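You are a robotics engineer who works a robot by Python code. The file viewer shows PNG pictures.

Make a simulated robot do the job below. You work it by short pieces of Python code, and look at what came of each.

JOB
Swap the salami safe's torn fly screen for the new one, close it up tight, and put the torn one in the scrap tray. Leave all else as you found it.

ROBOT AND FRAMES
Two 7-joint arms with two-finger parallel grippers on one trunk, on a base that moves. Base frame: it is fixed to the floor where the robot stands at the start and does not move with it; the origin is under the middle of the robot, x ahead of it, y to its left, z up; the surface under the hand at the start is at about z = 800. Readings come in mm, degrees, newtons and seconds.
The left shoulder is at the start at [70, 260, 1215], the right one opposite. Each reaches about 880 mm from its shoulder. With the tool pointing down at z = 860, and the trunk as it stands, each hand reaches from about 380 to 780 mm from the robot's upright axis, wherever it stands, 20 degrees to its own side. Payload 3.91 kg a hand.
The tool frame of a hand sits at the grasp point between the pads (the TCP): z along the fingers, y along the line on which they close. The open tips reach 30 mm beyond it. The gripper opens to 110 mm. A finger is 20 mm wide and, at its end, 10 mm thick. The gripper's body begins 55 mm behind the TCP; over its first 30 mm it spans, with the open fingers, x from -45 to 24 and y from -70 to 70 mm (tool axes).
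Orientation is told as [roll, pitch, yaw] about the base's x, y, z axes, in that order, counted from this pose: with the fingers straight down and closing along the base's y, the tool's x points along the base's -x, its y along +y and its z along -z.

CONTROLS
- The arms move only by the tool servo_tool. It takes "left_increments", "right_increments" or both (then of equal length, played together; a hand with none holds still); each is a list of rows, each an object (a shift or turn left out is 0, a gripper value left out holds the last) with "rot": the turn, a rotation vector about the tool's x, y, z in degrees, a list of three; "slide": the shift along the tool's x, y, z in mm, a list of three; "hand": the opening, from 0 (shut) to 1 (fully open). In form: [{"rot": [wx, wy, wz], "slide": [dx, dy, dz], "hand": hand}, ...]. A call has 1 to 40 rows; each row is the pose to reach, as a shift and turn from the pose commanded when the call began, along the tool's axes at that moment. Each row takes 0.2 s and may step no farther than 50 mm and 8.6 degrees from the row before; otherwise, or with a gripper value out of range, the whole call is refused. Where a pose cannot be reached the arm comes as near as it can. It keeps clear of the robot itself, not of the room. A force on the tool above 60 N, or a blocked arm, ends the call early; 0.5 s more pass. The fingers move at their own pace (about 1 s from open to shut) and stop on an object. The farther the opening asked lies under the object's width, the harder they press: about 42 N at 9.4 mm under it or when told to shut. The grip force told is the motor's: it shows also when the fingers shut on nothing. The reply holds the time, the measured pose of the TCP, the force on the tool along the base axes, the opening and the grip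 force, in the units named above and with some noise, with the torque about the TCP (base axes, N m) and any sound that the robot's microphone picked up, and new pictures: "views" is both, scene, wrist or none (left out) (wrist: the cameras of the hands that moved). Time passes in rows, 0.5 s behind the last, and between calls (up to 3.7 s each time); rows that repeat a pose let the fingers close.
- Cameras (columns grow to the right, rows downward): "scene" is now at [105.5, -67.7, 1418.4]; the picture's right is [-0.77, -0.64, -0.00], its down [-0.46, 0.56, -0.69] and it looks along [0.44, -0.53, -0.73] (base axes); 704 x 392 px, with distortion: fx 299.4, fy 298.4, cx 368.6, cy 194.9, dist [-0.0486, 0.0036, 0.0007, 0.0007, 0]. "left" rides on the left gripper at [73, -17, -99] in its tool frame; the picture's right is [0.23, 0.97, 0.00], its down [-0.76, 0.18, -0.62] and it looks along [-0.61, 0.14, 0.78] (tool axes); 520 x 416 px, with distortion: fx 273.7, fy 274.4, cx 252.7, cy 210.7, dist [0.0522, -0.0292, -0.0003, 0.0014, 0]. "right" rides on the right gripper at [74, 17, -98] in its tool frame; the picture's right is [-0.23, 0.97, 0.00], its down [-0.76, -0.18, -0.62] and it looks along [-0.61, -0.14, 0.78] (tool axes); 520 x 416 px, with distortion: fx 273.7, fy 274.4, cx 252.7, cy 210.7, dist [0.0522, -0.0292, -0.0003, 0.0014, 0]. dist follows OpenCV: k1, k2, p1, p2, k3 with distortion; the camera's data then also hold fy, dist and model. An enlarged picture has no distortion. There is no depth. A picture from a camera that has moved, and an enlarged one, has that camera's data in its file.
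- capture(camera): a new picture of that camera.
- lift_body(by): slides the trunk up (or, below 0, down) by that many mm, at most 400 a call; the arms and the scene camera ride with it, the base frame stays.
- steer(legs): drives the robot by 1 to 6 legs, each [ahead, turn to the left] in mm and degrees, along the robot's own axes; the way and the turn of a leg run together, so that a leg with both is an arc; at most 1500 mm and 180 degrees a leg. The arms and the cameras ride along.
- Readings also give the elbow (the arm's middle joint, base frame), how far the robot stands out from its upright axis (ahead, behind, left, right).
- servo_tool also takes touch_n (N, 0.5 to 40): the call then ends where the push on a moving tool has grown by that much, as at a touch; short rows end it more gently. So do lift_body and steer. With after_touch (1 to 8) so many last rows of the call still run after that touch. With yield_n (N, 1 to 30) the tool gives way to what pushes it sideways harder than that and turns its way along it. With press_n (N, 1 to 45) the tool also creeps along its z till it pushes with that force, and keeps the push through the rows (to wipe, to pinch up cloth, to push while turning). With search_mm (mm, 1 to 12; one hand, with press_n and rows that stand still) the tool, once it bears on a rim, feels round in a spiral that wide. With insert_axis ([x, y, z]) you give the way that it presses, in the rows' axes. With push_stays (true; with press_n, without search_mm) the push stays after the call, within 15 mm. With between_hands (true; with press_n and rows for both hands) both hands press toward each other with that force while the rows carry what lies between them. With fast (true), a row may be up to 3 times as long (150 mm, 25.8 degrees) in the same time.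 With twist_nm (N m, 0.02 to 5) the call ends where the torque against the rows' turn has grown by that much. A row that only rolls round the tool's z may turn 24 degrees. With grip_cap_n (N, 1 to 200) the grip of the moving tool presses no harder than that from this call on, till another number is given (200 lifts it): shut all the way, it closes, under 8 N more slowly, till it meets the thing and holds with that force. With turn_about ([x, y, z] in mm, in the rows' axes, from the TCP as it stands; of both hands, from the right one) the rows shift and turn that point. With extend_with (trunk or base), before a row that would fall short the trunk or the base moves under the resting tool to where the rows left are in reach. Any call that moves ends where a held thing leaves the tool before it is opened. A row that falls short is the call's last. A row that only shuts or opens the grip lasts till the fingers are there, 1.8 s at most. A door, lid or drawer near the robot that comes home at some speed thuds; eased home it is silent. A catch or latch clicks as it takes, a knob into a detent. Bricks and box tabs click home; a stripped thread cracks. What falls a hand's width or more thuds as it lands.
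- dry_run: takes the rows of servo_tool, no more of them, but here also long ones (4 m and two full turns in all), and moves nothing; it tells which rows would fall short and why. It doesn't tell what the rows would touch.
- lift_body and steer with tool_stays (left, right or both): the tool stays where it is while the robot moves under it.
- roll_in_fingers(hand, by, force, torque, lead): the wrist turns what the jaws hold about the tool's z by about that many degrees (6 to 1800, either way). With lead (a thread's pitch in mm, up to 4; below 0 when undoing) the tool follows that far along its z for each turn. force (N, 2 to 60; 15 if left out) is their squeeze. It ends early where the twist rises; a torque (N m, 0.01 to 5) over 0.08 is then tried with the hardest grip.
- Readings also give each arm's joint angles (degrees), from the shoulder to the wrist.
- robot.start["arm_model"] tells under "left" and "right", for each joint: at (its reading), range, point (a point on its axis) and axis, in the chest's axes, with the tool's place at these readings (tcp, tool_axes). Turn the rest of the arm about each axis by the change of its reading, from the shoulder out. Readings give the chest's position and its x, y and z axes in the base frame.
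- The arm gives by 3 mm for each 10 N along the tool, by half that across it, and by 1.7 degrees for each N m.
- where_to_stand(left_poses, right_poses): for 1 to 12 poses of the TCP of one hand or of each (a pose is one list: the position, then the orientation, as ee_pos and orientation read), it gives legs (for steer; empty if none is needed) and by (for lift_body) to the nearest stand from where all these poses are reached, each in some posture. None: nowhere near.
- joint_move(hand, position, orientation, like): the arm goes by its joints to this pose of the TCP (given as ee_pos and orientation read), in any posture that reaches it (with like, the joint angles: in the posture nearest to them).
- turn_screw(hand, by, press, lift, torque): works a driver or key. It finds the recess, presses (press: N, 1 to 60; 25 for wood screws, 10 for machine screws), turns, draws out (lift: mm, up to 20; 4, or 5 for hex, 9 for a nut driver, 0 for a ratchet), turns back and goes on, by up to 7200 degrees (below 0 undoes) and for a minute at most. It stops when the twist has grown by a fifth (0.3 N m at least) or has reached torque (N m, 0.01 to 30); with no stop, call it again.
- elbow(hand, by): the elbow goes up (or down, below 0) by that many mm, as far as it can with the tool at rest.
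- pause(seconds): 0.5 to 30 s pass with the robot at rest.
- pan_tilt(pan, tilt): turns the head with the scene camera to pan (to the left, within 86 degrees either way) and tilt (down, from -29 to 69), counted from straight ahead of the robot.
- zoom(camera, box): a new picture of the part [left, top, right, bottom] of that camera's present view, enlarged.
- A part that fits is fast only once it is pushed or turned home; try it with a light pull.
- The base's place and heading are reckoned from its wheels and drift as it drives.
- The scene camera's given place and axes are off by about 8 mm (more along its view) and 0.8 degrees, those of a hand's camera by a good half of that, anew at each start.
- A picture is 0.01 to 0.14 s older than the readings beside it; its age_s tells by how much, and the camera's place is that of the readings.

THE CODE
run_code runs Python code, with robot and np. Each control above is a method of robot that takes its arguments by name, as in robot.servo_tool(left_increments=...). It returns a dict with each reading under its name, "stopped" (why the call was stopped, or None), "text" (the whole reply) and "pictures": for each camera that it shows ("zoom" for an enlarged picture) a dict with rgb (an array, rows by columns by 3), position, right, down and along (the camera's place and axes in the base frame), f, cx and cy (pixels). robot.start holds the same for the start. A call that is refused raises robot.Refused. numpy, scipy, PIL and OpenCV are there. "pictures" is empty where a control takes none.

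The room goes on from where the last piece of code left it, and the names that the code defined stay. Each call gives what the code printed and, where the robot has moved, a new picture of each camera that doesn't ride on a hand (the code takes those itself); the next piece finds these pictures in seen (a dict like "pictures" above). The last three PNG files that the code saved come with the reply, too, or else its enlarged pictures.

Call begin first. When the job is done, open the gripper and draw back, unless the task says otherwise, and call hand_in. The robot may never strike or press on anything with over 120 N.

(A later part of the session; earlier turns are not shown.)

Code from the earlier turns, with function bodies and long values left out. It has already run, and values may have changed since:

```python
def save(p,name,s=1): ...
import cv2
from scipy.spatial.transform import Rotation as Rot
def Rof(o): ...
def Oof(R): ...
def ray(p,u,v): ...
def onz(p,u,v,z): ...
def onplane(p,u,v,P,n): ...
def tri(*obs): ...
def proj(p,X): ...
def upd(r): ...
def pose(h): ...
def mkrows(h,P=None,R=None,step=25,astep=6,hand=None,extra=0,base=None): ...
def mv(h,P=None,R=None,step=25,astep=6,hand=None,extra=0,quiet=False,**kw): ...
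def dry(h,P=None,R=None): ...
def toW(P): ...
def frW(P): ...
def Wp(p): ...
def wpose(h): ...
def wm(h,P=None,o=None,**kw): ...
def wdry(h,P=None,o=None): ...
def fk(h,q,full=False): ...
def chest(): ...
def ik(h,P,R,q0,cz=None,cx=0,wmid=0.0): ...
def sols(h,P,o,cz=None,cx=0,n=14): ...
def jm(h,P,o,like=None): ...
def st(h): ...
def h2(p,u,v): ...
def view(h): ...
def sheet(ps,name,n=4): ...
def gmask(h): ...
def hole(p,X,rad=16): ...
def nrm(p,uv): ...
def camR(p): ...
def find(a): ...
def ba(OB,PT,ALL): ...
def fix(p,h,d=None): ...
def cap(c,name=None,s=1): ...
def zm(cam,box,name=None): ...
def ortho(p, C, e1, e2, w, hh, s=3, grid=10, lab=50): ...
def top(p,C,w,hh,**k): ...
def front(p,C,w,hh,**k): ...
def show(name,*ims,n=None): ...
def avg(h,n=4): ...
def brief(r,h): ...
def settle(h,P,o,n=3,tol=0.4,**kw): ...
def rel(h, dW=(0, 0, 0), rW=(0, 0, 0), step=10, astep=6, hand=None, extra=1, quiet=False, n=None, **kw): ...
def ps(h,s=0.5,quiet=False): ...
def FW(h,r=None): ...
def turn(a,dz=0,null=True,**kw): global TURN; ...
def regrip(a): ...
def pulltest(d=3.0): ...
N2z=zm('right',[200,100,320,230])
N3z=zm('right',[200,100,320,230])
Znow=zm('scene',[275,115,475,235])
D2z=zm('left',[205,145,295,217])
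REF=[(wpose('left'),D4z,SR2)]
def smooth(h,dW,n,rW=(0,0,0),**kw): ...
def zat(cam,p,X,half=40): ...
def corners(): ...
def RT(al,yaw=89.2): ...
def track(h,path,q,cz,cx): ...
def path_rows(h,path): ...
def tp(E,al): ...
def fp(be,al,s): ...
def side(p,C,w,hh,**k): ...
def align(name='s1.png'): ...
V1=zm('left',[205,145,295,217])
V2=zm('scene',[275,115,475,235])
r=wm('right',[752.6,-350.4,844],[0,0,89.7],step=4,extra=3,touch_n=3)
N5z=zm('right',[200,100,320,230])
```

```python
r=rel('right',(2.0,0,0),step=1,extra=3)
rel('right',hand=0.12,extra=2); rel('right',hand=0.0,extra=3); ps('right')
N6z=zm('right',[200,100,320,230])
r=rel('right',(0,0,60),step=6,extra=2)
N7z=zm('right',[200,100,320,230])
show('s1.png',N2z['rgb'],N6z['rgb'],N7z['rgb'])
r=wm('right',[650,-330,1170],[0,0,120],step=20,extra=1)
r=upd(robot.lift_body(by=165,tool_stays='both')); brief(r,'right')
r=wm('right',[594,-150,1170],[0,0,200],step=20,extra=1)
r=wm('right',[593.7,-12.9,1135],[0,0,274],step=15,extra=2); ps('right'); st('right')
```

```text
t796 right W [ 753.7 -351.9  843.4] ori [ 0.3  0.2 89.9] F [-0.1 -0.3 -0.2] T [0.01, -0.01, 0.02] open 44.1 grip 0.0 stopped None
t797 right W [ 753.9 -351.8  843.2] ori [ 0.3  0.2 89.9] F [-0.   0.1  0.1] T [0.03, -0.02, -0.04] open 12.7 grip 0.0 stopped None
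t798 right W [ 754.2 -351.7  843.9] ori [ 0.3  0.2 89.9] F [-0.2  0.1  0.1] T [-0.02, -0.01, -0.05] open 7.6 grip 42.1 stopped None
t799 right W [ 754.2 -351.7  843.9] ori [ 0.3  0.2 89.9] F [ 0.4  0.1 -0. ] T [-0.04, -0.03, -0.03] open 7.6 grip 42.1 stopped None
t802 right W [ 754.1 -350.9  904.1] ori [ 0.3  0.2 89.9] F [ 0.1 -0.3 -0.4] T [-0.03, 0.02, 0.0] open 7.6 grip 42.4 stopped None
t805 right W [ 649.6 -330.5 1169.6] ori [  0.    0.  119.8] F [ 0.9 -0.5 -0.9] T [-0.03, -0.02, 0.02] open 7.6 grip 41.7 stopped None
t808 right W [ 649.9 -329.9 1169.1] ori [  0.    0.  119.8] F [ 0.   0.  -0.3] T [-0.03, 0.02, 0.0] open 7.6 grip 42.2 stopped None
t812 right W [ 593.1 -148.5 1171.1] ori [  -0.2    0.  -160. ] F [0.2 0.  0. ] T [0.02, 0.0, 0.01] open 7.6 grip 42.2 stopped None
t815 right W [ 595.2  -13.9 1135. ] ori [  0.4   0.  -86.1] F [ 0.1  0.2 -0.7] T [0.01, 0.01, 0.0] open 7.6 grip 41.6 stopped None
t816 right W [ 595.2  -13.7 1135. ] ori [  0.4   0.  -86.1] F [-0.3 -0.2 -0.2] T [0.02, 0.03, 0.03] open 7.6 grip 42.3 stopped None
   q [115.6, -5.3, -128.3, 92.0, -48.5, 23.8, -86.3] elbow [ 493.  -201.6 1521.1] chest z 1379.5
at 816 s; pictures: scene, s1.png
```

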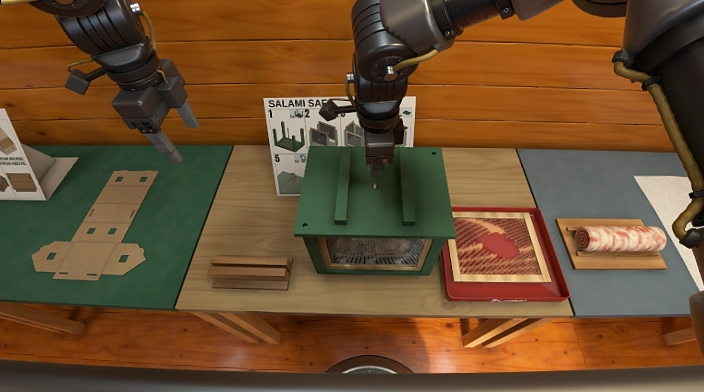

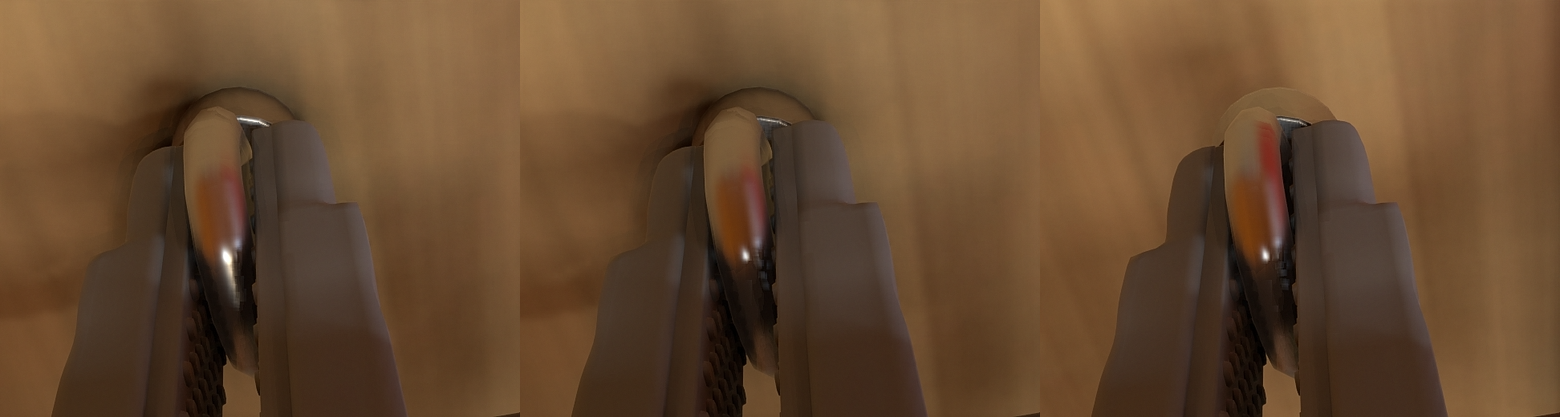

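```python
r=wm('right',[593.7,-12.9,1112],[0,0,274],step=3,extra=3,touch_n=3); ps('right')
Rv=Rot.from_euler('x',-30,degrees=True).as_matrix()@Rof([0,0,-90])
r=wm('left',[577,240,1150],Rv,step=12,astep=4,extra=2,hand=1.0); ps('left'); st('left')
def nutview(name='s1.png'):
    K=cap('left'); Kz=zat('left',K,[593.5,-13,1065],43); s=cap('scene'); sz=zat('scene',s,[593.5,-13,1065],30)
    def facing(p):
        d=np.array([593.5,-13,1063])-p['position']; d/=np.linalg.norm(d); e1=np.cross(d,[0,0,1]); e1/=np.linalg.norm(e1); return e1,np.cross(d,e1)
    show(name,ortho(Kz,[593.5,-13,1063],*facing(Kz),50,50,s=12,grid=0),ortho(sz,[593.5,-13,1063],*facing(sz),50,50,s=12,grid=0)); return K,Kz,sz
K,Kz,sz=nutview(); save(K,'s2.png')
```

```text
t818 right W [ 593.1  -14.1 1113.2] ori [ -0.2   0.  -86.1] F [ 0.1 -0.1 -0.3] T [-0.01, -0.01, -0.02] open 7.6 grip 42.0 stopped None
t819 right W [ 593.   -14.1 1113.3] ori [ -0.2   0.  -86.1] F [-0.   0.  -0.9] T [0.02, 0.01, -0.05] open 7.6 grip 42.6 stopped None
t821 left W [ 575.8  240.  1149.8] ori [ -0.3 -30.  -89.9] F [-0.  -0.3  0.1] T [0.02, -0.03, 0.0] open 110.0 grip 0.0 stopped None
t822 left W [ 575.7  240.  1149.9] ori [ -0.3 -30.  -89.9] F [ 0.  -0.   0.4] T [0.01, -0.02, 0.02] open 110.0 grip 0.1 stopped None
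   q [107.8, 50.2, -117.4, 110.4, -46.6, 20.7, 64.6] elbow [ 401.4  531.5 1447.2] chest z 1378.9
at 822 s; pictures: scene, s1.png, s2.png
```

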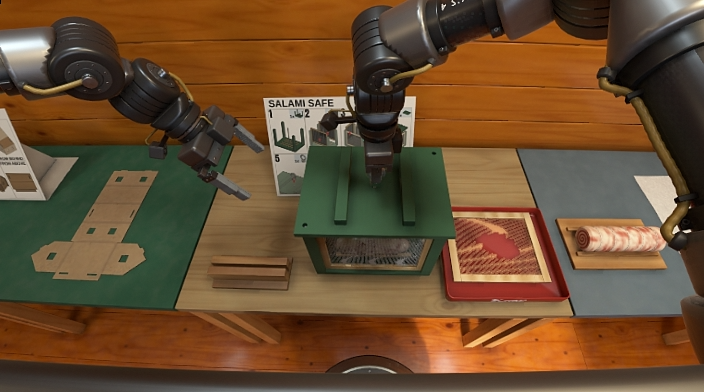

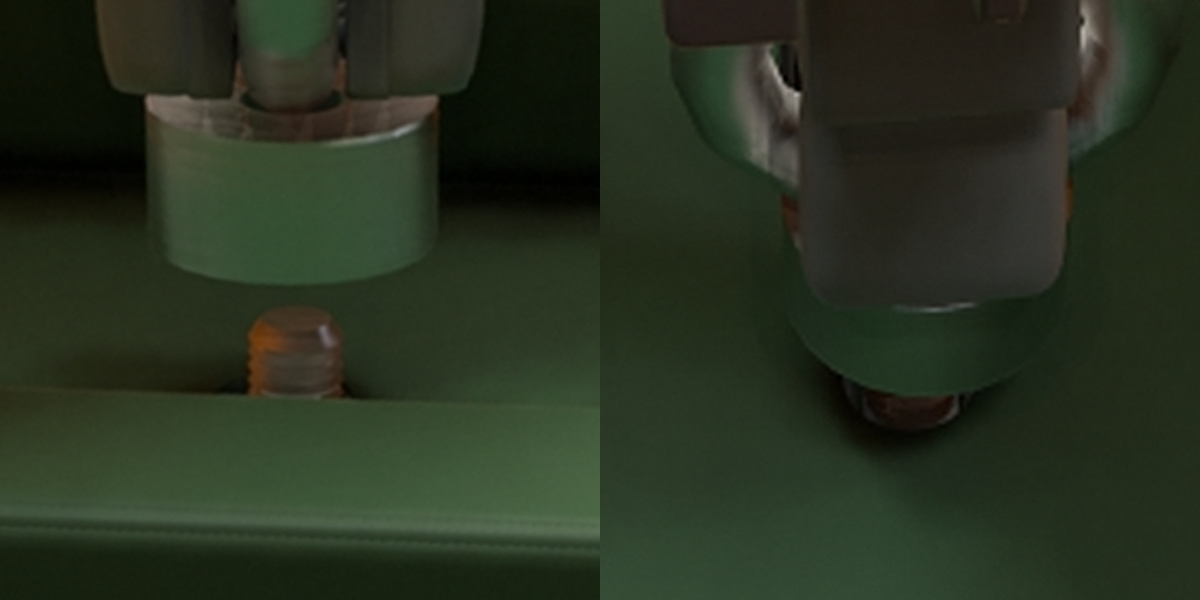

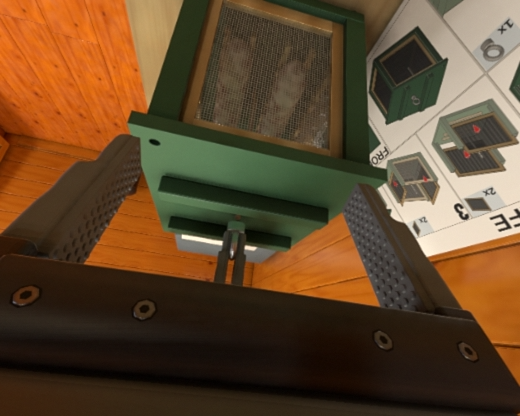

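```python
r=rel('right',(-0.1,1.5,-4),step=1,extra=3,touch_n=2.5); ps('right')
K,Kz,sz=nutview()
```

```text
t824 right W [ 591.5  -13.  1107.3] ori [ -0.2   0.  -86.1] F [ 0.4  0.1 -0.8] T [-0.02, -0.01, -0.03] open 7.6 grip 41.7 stopped None
t824 right W [ 591.6  -13.  1107.4] ori [ -0.2   0.  -86.1] F [-0.   0.2 -0.7] T [0.0, 0.0, -0.01] open 7.6 grip 41.9 stopped None
at 824 s; pictures: scene, s1.png
```

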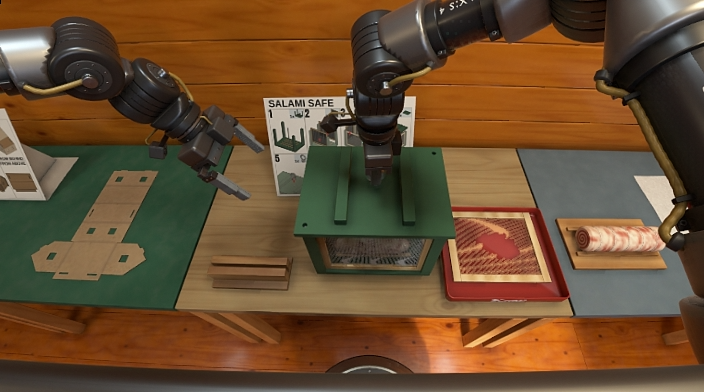

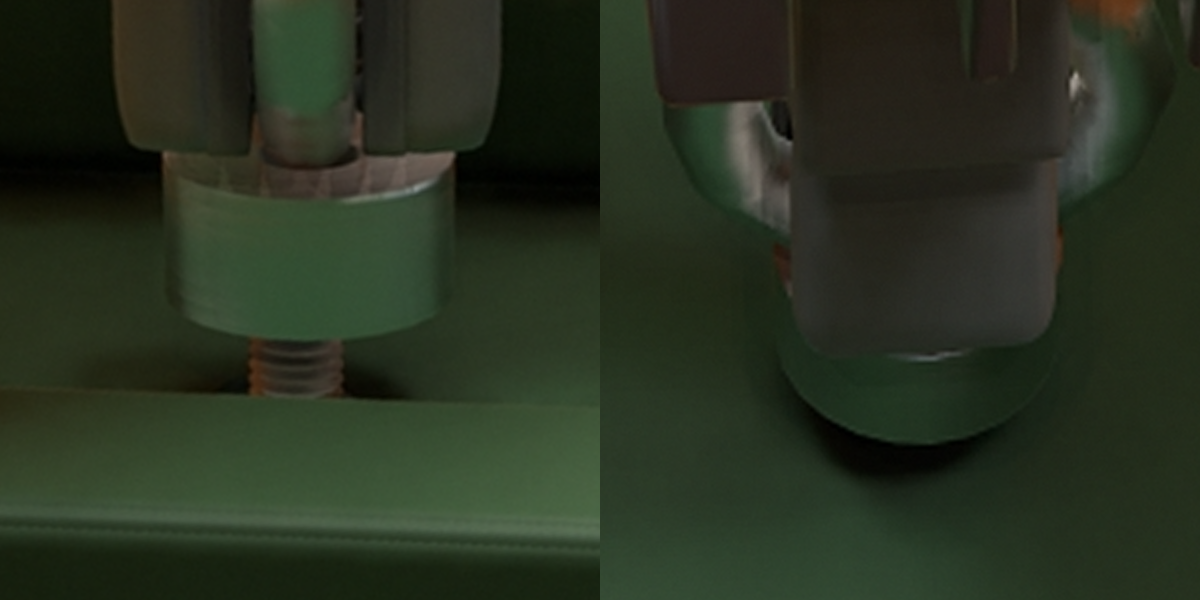

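```python
r=rel('right',(1.0,0.7,0),step=0.5,extra=3); 
K,Kz,sz=nutview('s0.png')
r=rel('right',(0,0,-6),step=0.5,extra=3,touch_n=3); ps('right')
K,Kz,sz=nutview()
```

```text
t825 right W [ 593.4  -10.9 1107.9] ori [ -0.2   0.  -86.1] F [-0.1  0.5 -0.5] T [0.01, 0.0, 0.0] open 7.6 grip 41.9 stopped None
t828 right W [ 592.3  -12.8 1105.3] ori [ -0.1   0.  -86.1] F [-1.8 -1.1 -0.9] T [-0.01, -0.09, -0.04] open 7.6 grip 42.1 stopped stopped in row 8 (right hand): the force on the tool changed by as much as was asked; the commanded pose now lies on the row's line, as far along as the tool got
t828 right W [ 592.3  -12.8 1105.3] ori [ -0.1   0.  -86.1] F [-2.2 -0.7  0.8] T [0.0, -0.03, -0.04] open 7.6 grip 41.6 stopped None
at 828 s; pictures: scene, s0.png, s1.png
```

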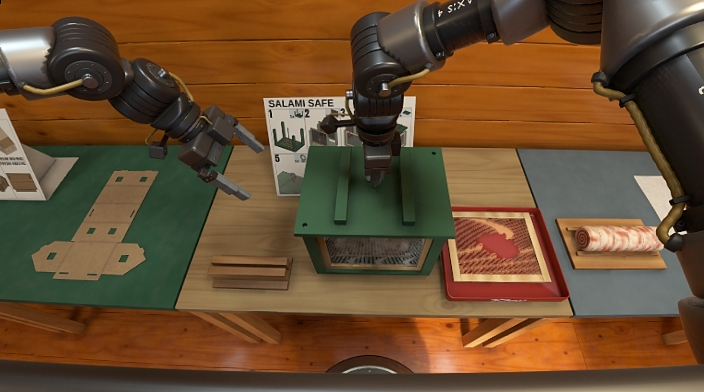

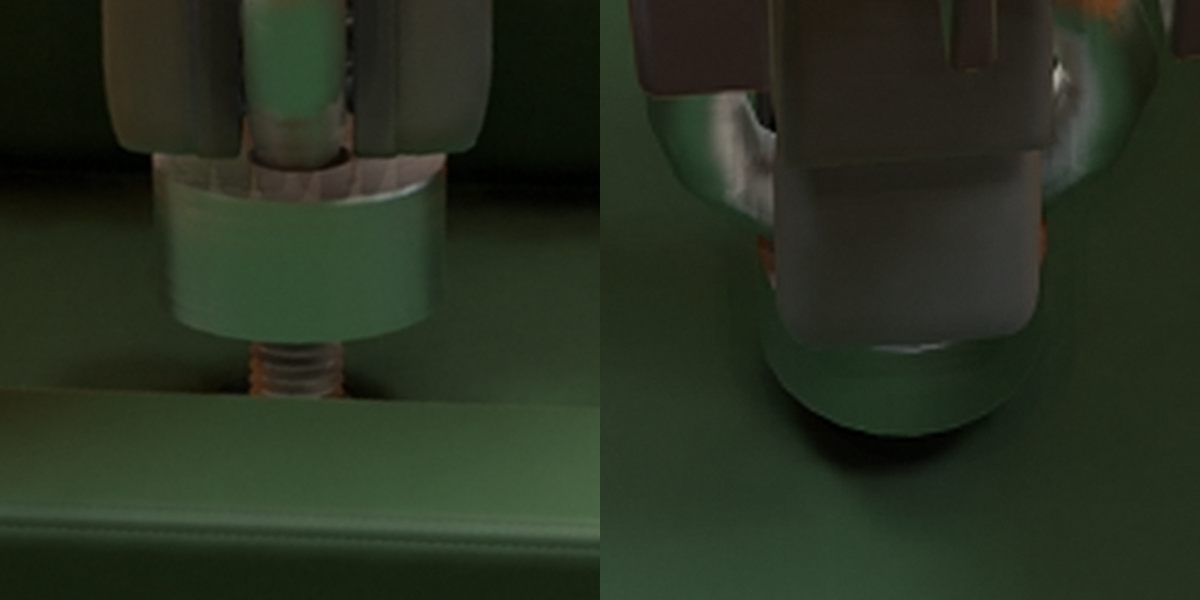

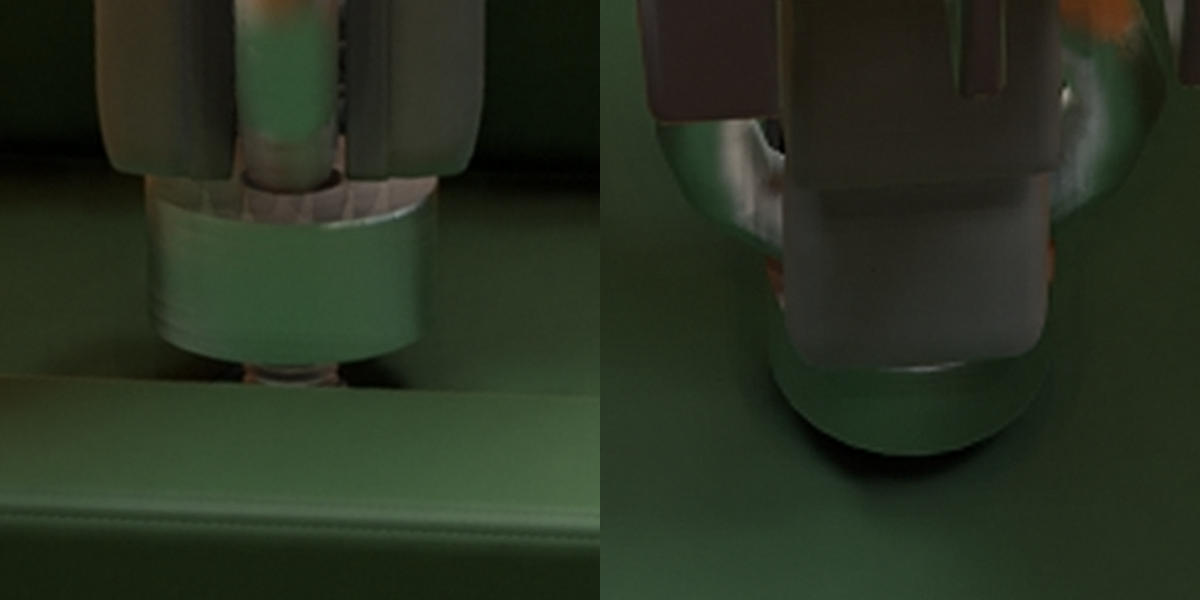

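```python
TIN=0.
def turnin(a,fz=2.5,**kw):
    global TIN
    F=FW('right'); d=np.clip((F-[0,0,fz])*[.12,.12,.25],-1,1); d[2]-=1.4*a/360
    y0=Oof(wpose('right')[1])[2]
    p,R=wpose('right'); n=int(np.ceil(abs(a)/kw.pop('astep',7))); rows=[{'slide':(R.T@d*i/n).tolist(),'rot':[0,0,a*i/n]} for i in list(range(1,n+1))+[n]*2]
    r=upd(robot.servo_tool(right_increments=rows,**kw)); brief(r,'right'); TIN+=(y0-Oof(wpose('right')[1])[2]+90)%360-90; return r
rel('right',(-0.3,0,-0.8),extra=3)
for i in range(6):
    r=turnin(30,3,twist_nm=0.3)
    if r['stopped']: break
print(TIN); K,Kz,sz=nutview()
```

```text
t829 right W [ 592.3  -12.8 1105.3] ori [ -0.1   0.  -86.1] F [-0.9 -0.5  0.1] T [-0.01, -0.08, 0.01] open 7.6 grip 41.9 stopped None
t830 right W [ 592.5  -12.9 1105.1] ori [   0.    0. -116.] F [ 1.1 -0.3  3.1] T [0.02, 0.0, 0.03] open 7.6 grip 41.7 stopped None
t832 right W [ 592.7  -13.  1105. ] ori [   0.    0. -146.] F [ 1.8 -0.8  2.5] T [-0.02, -0.02, 0.05] open 7.6 grip 42.4 stopped None
t833 right W [ 593.9  -12.8 1104.6] ori [   0.     0.  -176.1] F [ 2.2 -1.2  2.9] T [-0.01, -0.03, 0.04] open 7.6 grip 42.4 stopped None
t835 right W [ 593.9  -13.1 1104.5] ori [ -0.1   0.  154.1] F [ 0.9 -1.5  3.8] T [-0.01, -0.0, -0.01] open 7.6 grip 41.7 stopped None
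t836 right W [ 593.8  -13.2 1104.4] ori [  0.2   0.  124.2] F [ 0.5 -3.5  4.1] T [0.04, 0.02, 0.02] open 7.6 grip 41.8 stopped None
t838 right W [ 593.5  -13.3 1104.3] ori [ 0.1 -0.  93.9] F [ 0.8 -1.6  3.3] T [-0.0, -0.05, 0.06] open 7.6 grip 41.9 stopped None
180.0
at 838 s; pictures: scene, s1.png
```

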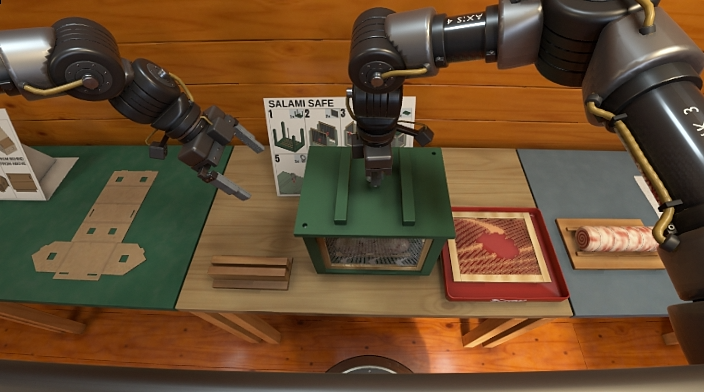

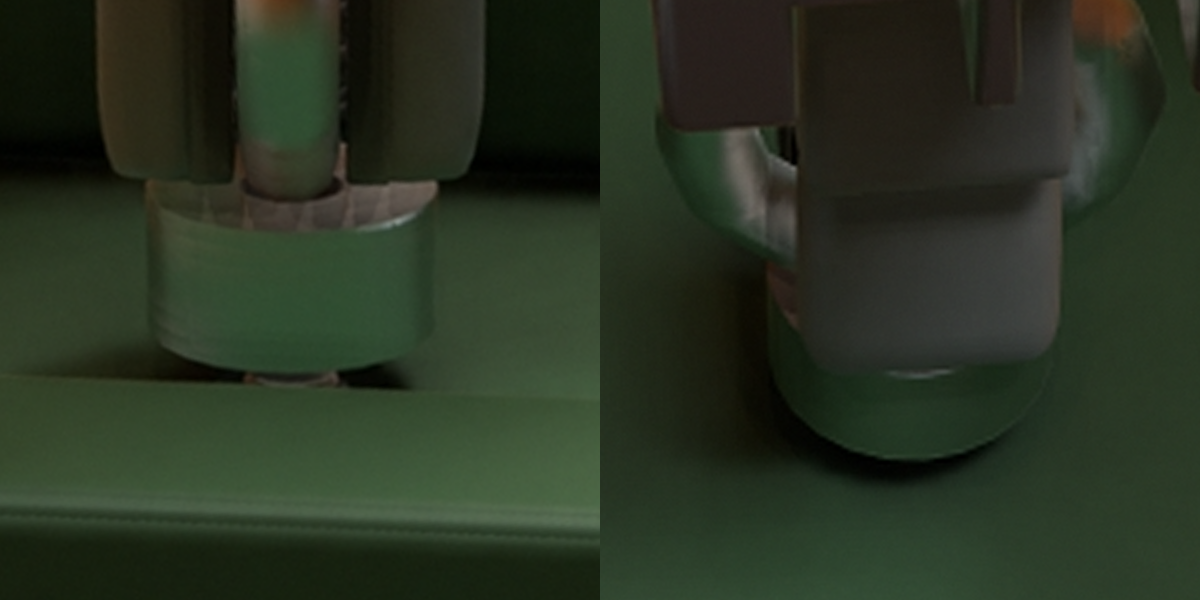

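```python
rel('right',(0,0,1.0),extra=3)
held=pulltest(3.0); print(held); ps('right')
```

```text
t839 right W [ 593.5  -13.3 1104.3] ori [ 0.1 -0.  93.9] F [-0.6 -0.5 -2. ] T [-0.01, -0.07, -0.06] open 7.6 grip 41.6 stopped None
pull: z 1104.3->1104.3  Fz -2.0->-10.8
True
t842 right W [ 593.5  -13.3 1104.3] ori [ 0.1  0.  94. ] F [-1.5 -0.6 -2.9] T [0.01, -0.03, 0.0] open 7.6 grip 41.8 stopped None
at 842 s; pictures: scene
```

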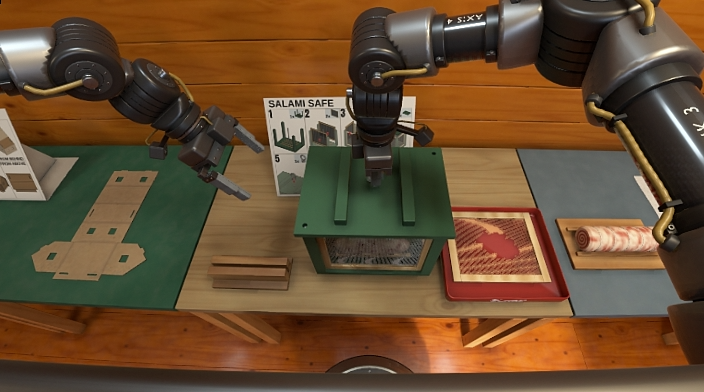

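```python
rel('right',(0,0,-0.7),extra=2)
def stroke():
    regrip(180)
    for i in range(3):
        r=turnin(60,0.8,twist_nm=0.25)
        if r['stopped']: return r
for k in range(5):
    r=stroke()
    if r: break
print(TIN); K,Kz,sz=nutview()
```

```text
t842 right W [ 593.5  -13.3 1104.3] ori [ 0.1  0.  94. ] F [-1.3 -0.6 -0.1] T [0.03, 0.0, 0.04] open 7.6 grip 42.0 stopped None
t848 right W [ 593.9  -13.6 1104.6] ori [ -0.1  -0.2 -85.9] F [ 0.2 -0.4  0.5] T [-0.01, -0.04, 0.0] open 7.5 grip 41.9 stopped None
t850 right W [ 593.2  -13.  1103.7] ori [  -0.1    0.  -145.8] F [-2.9 -1.2  0.2] T [0.04, -0.04, 0.02] open 7.5 grip 42.4 stopped None
t852 right W [ 592.5  -11.8 1102.8] ori [ -0.1   0.  154.2] F [-3.1  2.2 -0.3] T [0.01, 0.03, 0.06] open 7.5 grip 42.1 stopped None
t855 right W [ 592.5  -10.8 1103.5] ori [ 0.2 -0.1 94.4] F [0.  2.1 0.1] T [-0.02, -0.02, 0.0] open 7.5 grip 41.9 stopped None
t860 right W [ 594.4  -12.3 1103.1] ori [ -0.1  -0.1 -85.9] F [ 1.   0.  -0.1] T [-0.0, -0.06, 0.0] open 7.7 grip 42.1 stopped None
t862 right W [ 594.6  -12.3 1102.9] ori [   0.    -0.2 -145.9] F [-1.  -0.3  0. ] T [0.01, 0.01, 0.01] open 7.7 grip 41.7 stopped None
t865 right W [ 594.5  -12.5 1102.7] ori [  0.   -0.1 154.2] F [-0.4 -0.7  0.7] T [0.04, 0.02, 0.02] open 7.7 grip 42.3 stopped None
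t867 right W [ 593.6  -10.6 1103. ] ori [ 0.1 -0.1 94.1] F [-1.6 -0.   0.5] T [0.04, -0.12, -0.03] open 7.7 grip 42.5 stopped None
t873 right W [ 593.   -13.  1100.5] ori [ -0.2   0.  -85.9] F [-0.3 -0.3  0. ] T [0.01, -0.07, 0.02] open 7.6 grip 41.7 stopped None
t875 right W [ 592.7  -12.8 1100.3] ori [  -0.1    0.  -146.1] F [-1.6 -0.4 -0.1] T [0.01, -0.01, 0.03] open 7.6 grip 42.3 stopped None
t878 right W [ 593.8  -13.  1101.4] ori [  0.    0.  154.1] F [ 0.7 -0.4  0.4] T [-0.0, -0.25, 0.06] open 7.6 grip 42.0 stopped None
t880 right W [ 594.1  -12.8 1101.2] ori [-0.1  0.  94.1] F [-0.6  2.4  0.3] T [0.0, 0.04, 0.03] open 7.6 grip 42.1 stopped None
t886 right W [ 592.8  -11.5 1101.1] ori [ -0.2  -0.2 -86. ] F [-0.6 -0.3  0. ] T [-0.02, -0.08, -0.01] open 7.6 grip 41.5 stopped None
t889 right W [ 594.7  -12.6 1099.4] ori [  -0.2   -0.1 -146. ] F [1.5 2.4 0.5] T [0.01, 0.03, 0.02] open 7.6 grip 41.5 stopped None
t891 right W [ 595.2  -12.7 1100.5] ori [  0.   -0.1 153.9] F [ 1.5 -2.5  1.3] T [0.02, -0.01, 0.03] open 7.6 grip 42.1 stopped None
t893 right W [ 593.3  -13.6 1100.6] ori [ 0.  -0.2 94.1] F [-0.8 -3.3  1.3] T [-0.01, -0.02, 0.04] open 7.6 grip 42.2 stopped None
t898 right W [ 593.7  -12.5 1101.1] ori [ -0.2  -0.2 -85.9] F [-1.6 -0.5  0.1] T [-0.03, -0.09, -0.01] open 7.4 grip 41.6 stopped None
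t901 right W [ 594.   -12.7 1100.9] ori [   0.1   -0.1 -145.8] F [-0.7 -1.3 -0.4] T [-0.0, 0.01, -0.03] open 7.4 grip 42.0 stopped None
t903 right W [ 594.1  -13.2 1100.7] ori [  0.   -0.2 154.3] F [ 0.5 -0.9  3.3] T [-0.01, -0.03, 0.02] open 7.4 grip 42.3 stopped None
t905 right W [ 593.3  -13.3 1100. ] ori [ 0.   0.  94.1] F [-0.  -2.3  1.3] T [-0.01, -0.03, 0.02] open 7.4 grip 41.6 stopped None
1079.6
at 905 s; pictures: scene, s1.png
```

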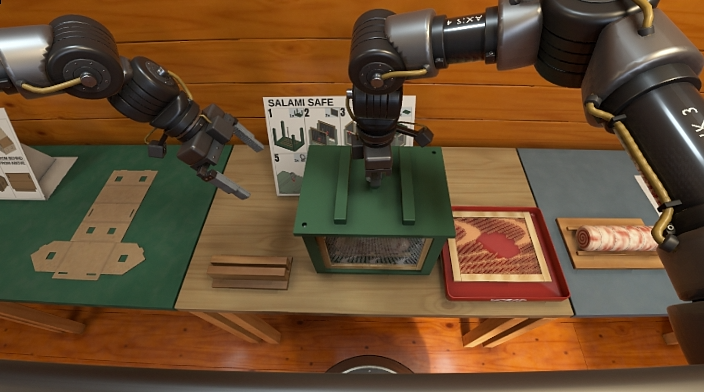

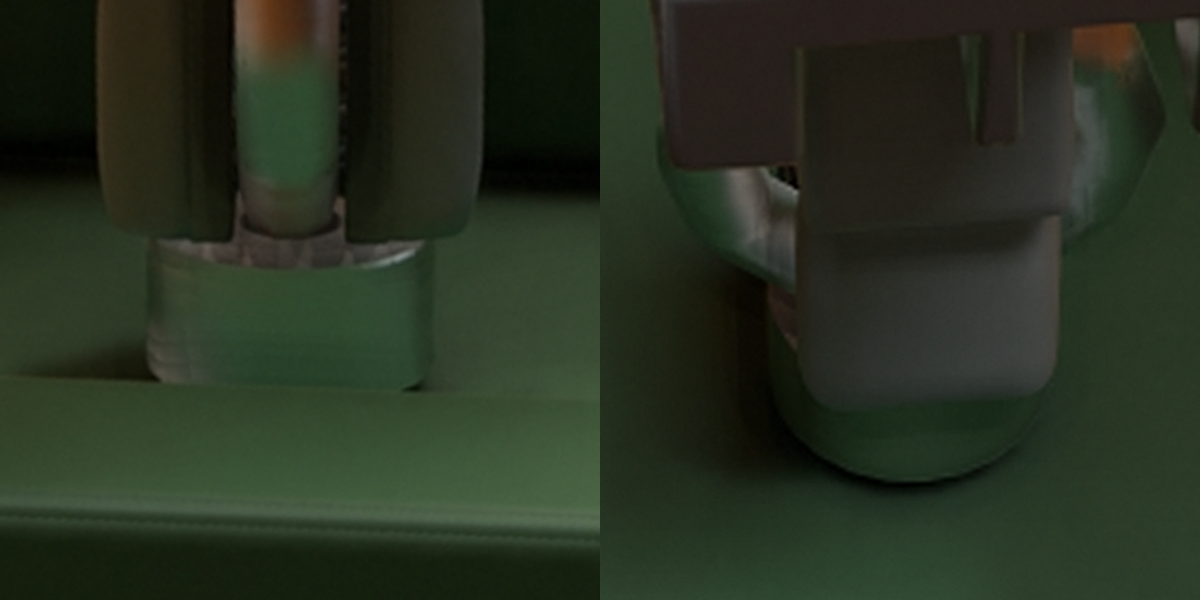

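```python
def turnin(a,fz=0,**kw):
    global TIN
    F=FW('right'); d=np.clip((F-[0,0,fz])*[.12,.12,.2],-1,1); d[2]-=1.25*a/360
    y0=Oof(wpose('right')[1])[2]
    p,R=wpose('right'); n=int(np.ceil(abs(a)/kw.pop('astep',7))); rows=[{'slide':(R.T@d*i/n).tolist(),'rot':[0,0,a*i/n]} for i in list(range(1,n+1))+[n]*2]
    r=upd(robot.servo_tool(right_increments=rows,**kw)); brief(r,'right'); TIN+=(y0-Oof(wpose('right')[1])[2]+90)%360-90; return r
def stroke():
    regrip(180)
    for i in range(3):
        r=turnin(60,0,twist_nm=0.25,astep=5)
        if r['stopped']: return r
rel('right',hand=0.5,extra=2,quiet=True); rel('right',(0,0,1.6),extra=2)
for k in range(4):
    r=stroke()
    if r: break
print(TIN); K,Kz,sz=nutview()
```

```text
t908 right W [ 592.9  -12.8 1101.1] ori [ 0.  -0.2 94.3] F [-0.2 -0.1 -0.3] T [0.01, 0.02, 0.03] open 54.8 grip 0.0 stopped None
t913 right W [ 592.5  -12.9 1100.9] ori [ -0.1  -0.2 -85.8] F [0.5 0.1 0.1] T [-0.03, -0.04, 0.0] open 7.5 grip 42.2 stopped None
t916 right W [ 592.8  -13.  1100.7] ori [  -0.1   -0.2 -145.9] F [-0.3  2.4  0.2] T [0.03, -0.02, 0.02] open 7.5 grip 41.8 stopped None
t918 right W [ 595.5  -12.8 1101. ] ori [  0.1  -0.2 154.1] F [-0.7  2.8  0.7] T [0.07, 0.07, 0.07] open 7.5 grip 42.3 stopped None
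t921 right W [ 595.3  -13.  1100.8] ori [ 0.1 -0.2 94.3] F [-1.   0.7  0.3] T [-0.45, -0.28, 0.03] open 7.6 grip 42.0 stopped None
t928 right W [ 593.   -13.5 1098.8] ori [ -0.1  -0.2 -85.9] F [-0.8 -0.4  0. ] T [0.51, -0.03, 0.03] open 7.5 grip 42.0 stopped None
t930 right W [ 593.1  -13.6 1100.3] ori [   0.    -0.3 -146. ] F [-3.4  1.   0. ] T [0.09, -0.02, 0.05] open 7.5 grip 41.7 stopped None
t933 right W [ 592.2  -11.  1099.1] ori [  0.   -0.3 154.1] F [-3.3  3.1  0.1] T [-0.17, -0.05, 0.03] open 7.5 grip 41.9 stopped None
t936 right W [ 594.1  -12.4 1100. ] ori [ 0.  -0.2 94.4] F [-0.5  3.7  0.2] T [-0.02, 0.2, -0.03] open 7.5 grip 42.0 stopped None
t942 right W [ 592.5  -13.5 1099.4] ori [ -0.1  -0.1 -86. ] F [ 0.3 -0.   0. ] T [0.51, 0.01, 0.03] open 7.3 grip 41.8 stopped None
t945 right W [ 592.1  -13.2 1099.2] ori [   0.    -0.4 -145.8] F [-1.4 -1.3  0. ] T [-0.06, -0.05, 0.05] open 7.3 grip 42.3 stopped None
t948 right W [ 592.8  -12.6 1097.8] ori [  0.   -0.3 154.2] F [-1.6 -0.  -0.2] T [0.05, 0.06, 0.05] open 7.3 grip 42.2 stopped None
t951 right W [ 593.2  -12.3 1097.6] ori [-0.  -0.1 94.1] F [-1.  -0.4 -0.1] T [-0.0, 0.07, -0.04] open 7.4 grip 42.3 stopped None
t956 right W [ 594.1  -14.  1099.6] ori [ -0.1   0.1 -85.8] F [-0.9 -0.4  0.2] T [-0.54, -0.21, 0.02] open 7.5 grip 42.4 stopped None
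t959 right W [ 593.8  -13.9 1099.4] ori [  -0.1   -0.1 -145.9] F [-2.5 -0.9  0.4] T [-0.01, -0.1, 0.05] open 7.5 grip 42.4 stopped None
t962 right W [ 593.7  -13.6 1099.2] ori [  0.   -0.1 154. ] F [-0.3  2.3  1. ] T [-0.21, -0.12, 0.05] open 7.5 grip 41.7 stopped None
t965 right W [ 593.1  -13.  1098.5] ori [ 0.1 -0.2 94.2] F [ 1.5  0.7 -0.5] T [-0.53, -0.27, 0.08] open 7.6 grip 42.1 stopped None
1799.0999999999992
at 965 s; pictures: scene, s1.png
```

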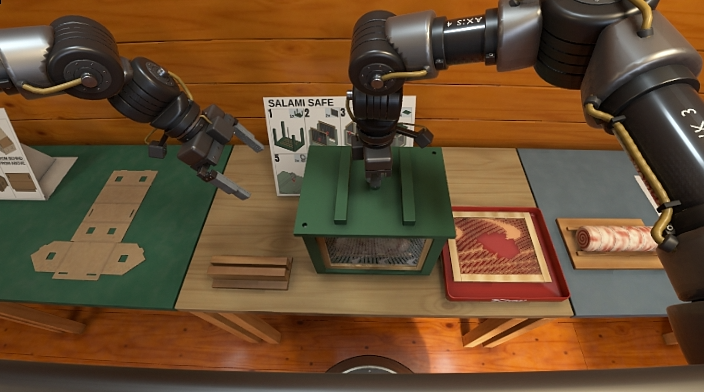

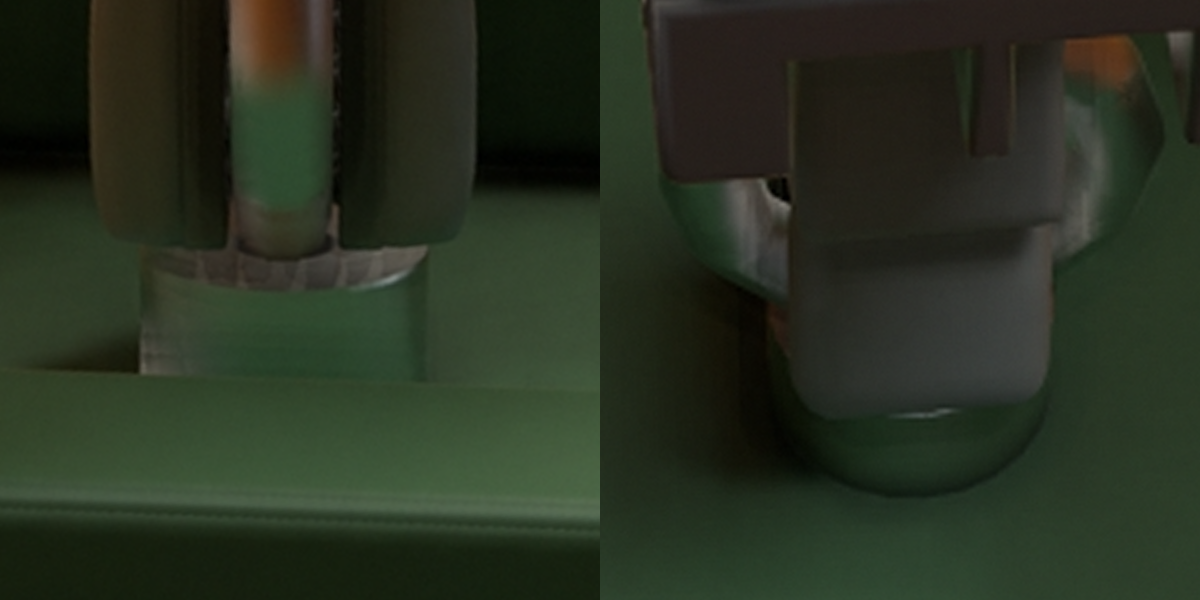

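```python
regrip(180)
for i in range(12):
    r=turnin(15,0,twist_nm=0.25,astep=2.5)
    if r['stopped'] or abs(r['right_wrist_torque'][2])>0.25: break
print(TIN); ps('right',1.0); K,Kz,sz=nutview()
```

```text
t971 right W [ 593.8  -11.9 1098.1] ori [ -0.1   0.  -85.9] F [-0.1 -0.1  0.5] T [0.37, -0.33, 0.07] open 7.5 grip 41.3 stopped None
t973 right W [ 593.8  -12.  1098.1] ori [   0.     0.  -100.5] F [-0.5  2.2 -0. ] T [-0.31, -0.18, 0.19] open 7.4 grip 41.9 stopped None
t975 right W [ 593.7  -11.9 1098.1] ori [   0.1    0.1 -115.3] F [-1.  -0.1  0.6] T [-0.04, -0.26, 0.24] open 7.5 grip 42.2 stopped None
t977 right W [ 593.7  -11.9 1098.1] ori [   0.     0.  -130.1] F [-0.7 -0.4  0.5] T [0.06, -0.09, 0.2] open 7.5 grip 41.3 stopped None
t979 right W [ 593.7  -11.9 1098.1] ori [  -0.     0.1 -141. ] F [-0.8  2.5 -0.1] T [-0.04, -0.06, 0.03] open 7.5 grip 42.2 stopped stopped in row 5 (right hand): the torque grew by the amount asked; the commanded pose is now the measured one
1854.199999999999
t980 right W [ 593.7  -11.9 1098.1] ori [   0.     0.1 -140.9] F [-0.8  2.2  0.4] T [0.02, -0.01, -0.03] open 7.4 grip 41.8 stopped None
at 980 s; pictures: scene, s1.png
```

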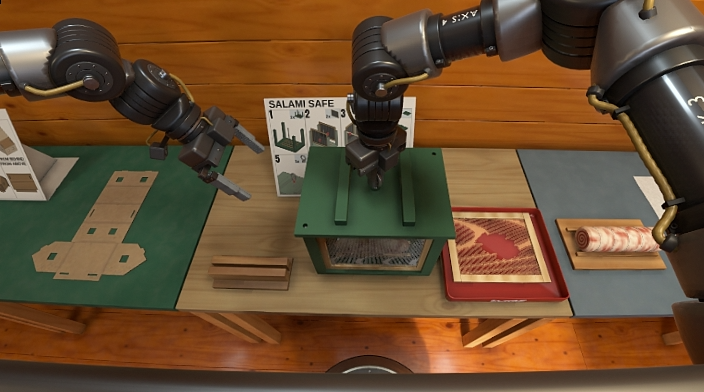

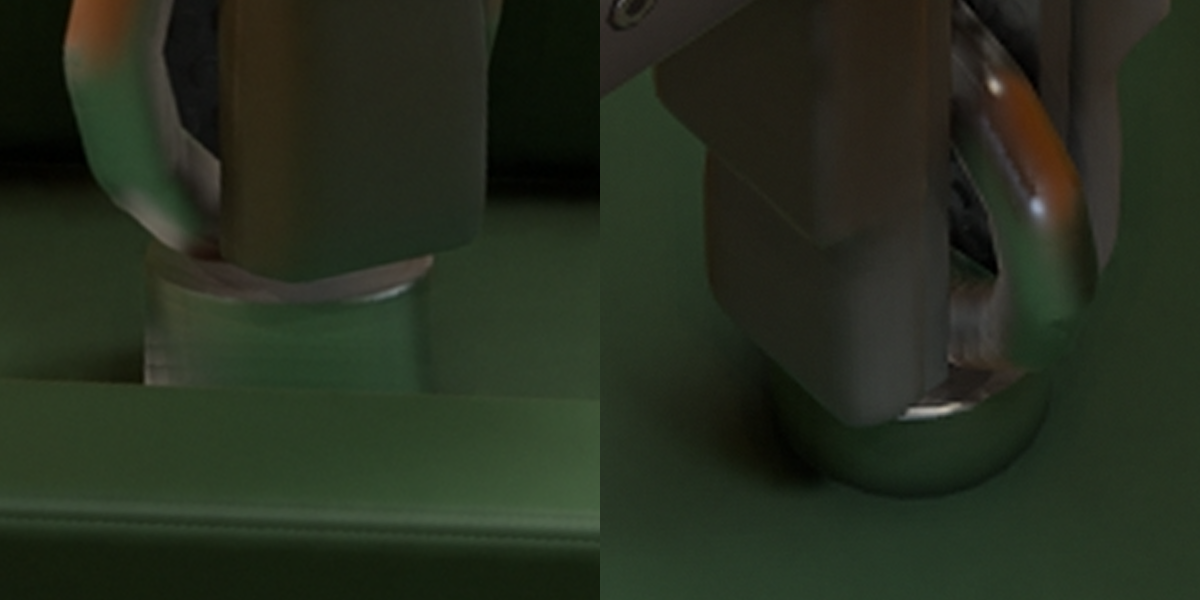

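```python
Za=zm('scene',[280,135,470,285])
for i in range(8):
    r=turnin(1.5,0,astep=0.75,twist_nm=0.6)
    if r['stopped'] or abs(r['right_wrist_torque'][2])>0.55: break
ps('right',1.0)
Zb=zm('scene',[280,135,470,285])
show('s1.png',top(Za,[593,-13,1054],360,280,s=2),top(Zb,[593,-13,1054],360,280,s=2)); print(TIN)
```

```text
t982 right W [ 593.7  -11.9 1098.1] ori [   0.     0.  -142.1] F [-0.6  2.   0.2] T [0.03, -0.02, 0.32] open 7.5 grip 41.7 stopped None
t982 right W [ 593.7  -11.9 1098.1] ori [   0.     0.  -143.3] F [0.3 0.6 0.8] T [0.01, 0.07, 0.41] open 7.5 grip 41.9 stopped None
t984 right W [ 593.7  -11.9 1098.1] ori [   0.     0.  -144.9] F [-0.5 -0.5 -0.3] T [0.04, -0.21, 0.3] open 7.5 grip 41.6 stopped None
t985 right W [ 593.7  -11.9 1098.1] ori [   0.     0.  -146.1] F [-1.8 -2.8  0.4] T [0.04, 0.02, 0.42] open 7.5 grip 42.0 stopped None
t986 right W [ 593.7  -11.9 1098.1] ori [   0.     0.  -147.8] F [-0.9 -1.1 -0.1] T [-0.07, 0.05, 0.39] open 7.5 grip 42.1 stopped None
t987 right W [ 593.7  -11.9 1098.1] ori [   0.     0.  -149.3] F [ 1.2 -0.8 -2.8] T [-0.01, -0.14, 0.44] open 7.5 grip 41.9 stopped None
t988 right W [ 593.7  -11.9 1098.1] ori [   0.     0.  -150.9] F [-0.6 -0.8  0.2] T [0.01, -0.01, 0.37] open 7.5 grip 41.8 stopped None
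t988 right W [ 593.7  -11.9 1098.1] ori [   0.     0.  -152.3] F [-0.8 -0.3  0. ] T [-0.02, -0.22, 0.44] open 7.5 grip 42.1 stopped None
t990 right W [ 593.7  -11.9 1098.1] ori [   0.     0.1 -152.7] F [-1.2 -0.4 -0.1] T [0.03, -0.04, 0.27] open 7.5 grip 42.2 stopped None
1865.599999999999
at 990 s; pictures: scene, s1.png
```

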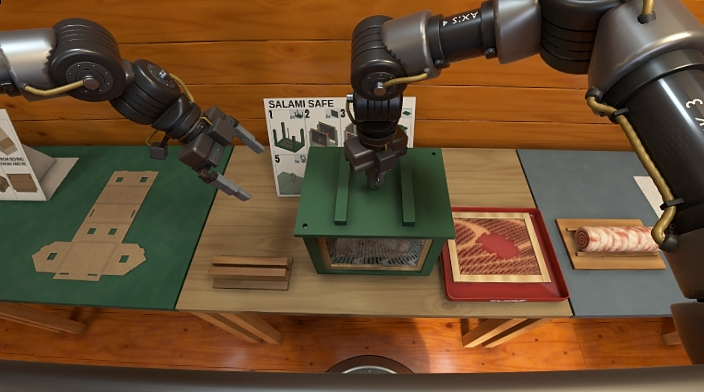

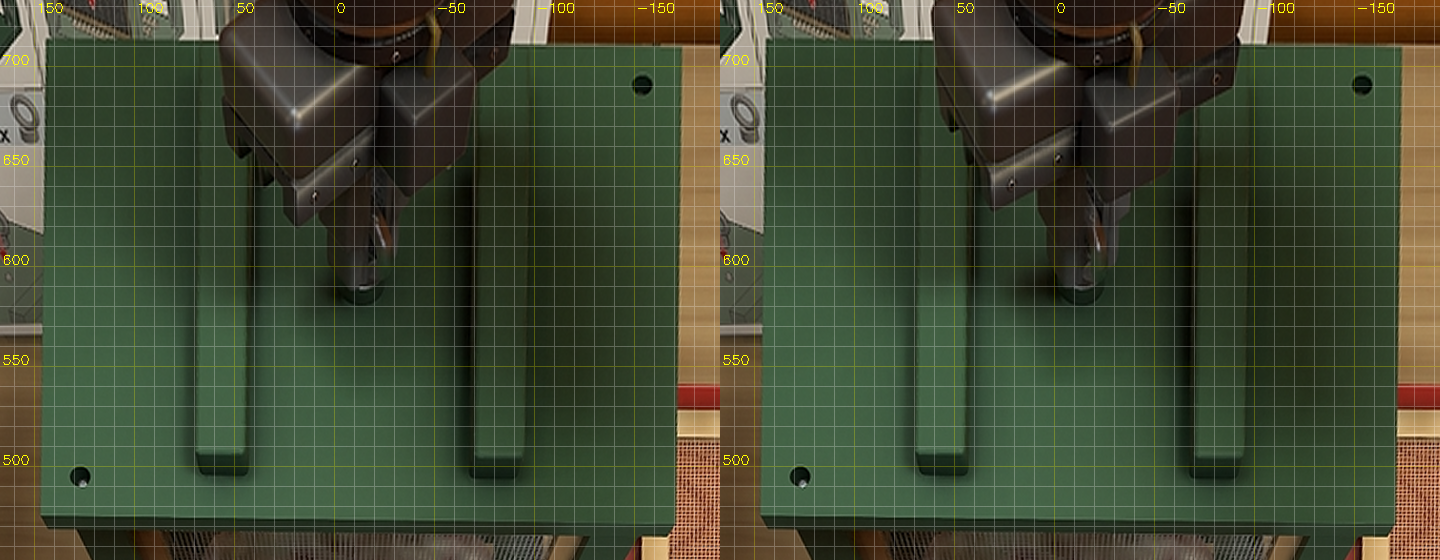

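```python
for i in range(6):
    r=turnin(2,0,astep=1,twist_nm=0.5)
    if r['stopped'] or abs(r['right_wrist_torque'][2])>0.5: break
print(TIN)
rel('right',hand=0.5,extra=3)
r=rel('right',(0,0,70),step=6,extra=1,touch_n=4)
r=wm('right',[560,-330,1220],[0,0,120],step=20,extra=1,hand=1.0)
K,Kz,sz=nutview()
```

```text
t991 right W [ 593.7  -11.9 1098.1] ori [  -0.1    0.  -154.4] F [ 1.5 -0.6 -0.2] T [0.05, -0.0, 0.31] open 7.5 grip 41.4 stopped None
t992 right W [ 593.7  -11.9 1098.1] ori [   0.     0.  -156.2] F [-0.1 -0.7 -0.2] T [0.04, 0.17, 0.5] open 7.5 grip 42.3 stopped None
t993 right W [ 593.7  -11.9 1098.1] ori [   0.     0.1 -158.1] F [1.6 1.2 0.3] T [0.04, 0.13, 0.44] open 7.5 grip 42.1 stopped None
t994 right W [ 593.7  -11.9 1098.1] ori [   0.     0.1 -160.3] F [ 0.1 -0.3  0.6] T [0.05, 0.18, 0.33] open 7.5 grip 42.0 stopped None
t995 right W [ 593.7  -11.9 1098.1] ori [   0.1    0.  -162.5] F [-0.2 -0.9  2.7] T [-0.02, -0.06, 0.45] open 7.5 grip 42.1 stopped None
t996 right W [ 593.7  -11.9 1098.1] ori [   0.1    0.  -164. ] F [ 0.8 -0.6  1.1] T [0.01, -0.01, 0.43] open 7.5 grip 41.8 stopped None
1876.8999999999992
t998 right W [ 592.5  -12.7 1097. ] ori [   0.     0.  -165.2] F [-0.1 -0.1  0.2] T [0.0, -0.01, 0.03] open 54.4 grip 0.1 stopped None
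t1001 right W [ 593.   -12.9 1169.1] ori [   0.     0.  -165.2] F [-0.5  0.4 -0.7] T [-0.02, 0.02, -0.01] open 54.4 grip 0.1 stopped None
t1005 right W [ 561.2 -332.  1220.1] ori [ -0.2  -0.1 120.2] F [0.9 0.3 0.4] T [0.04, -0.0, -0.01] open 109.5 grip 0.0 stopped None
at 1005 s; pictures: scene, s1.png
```

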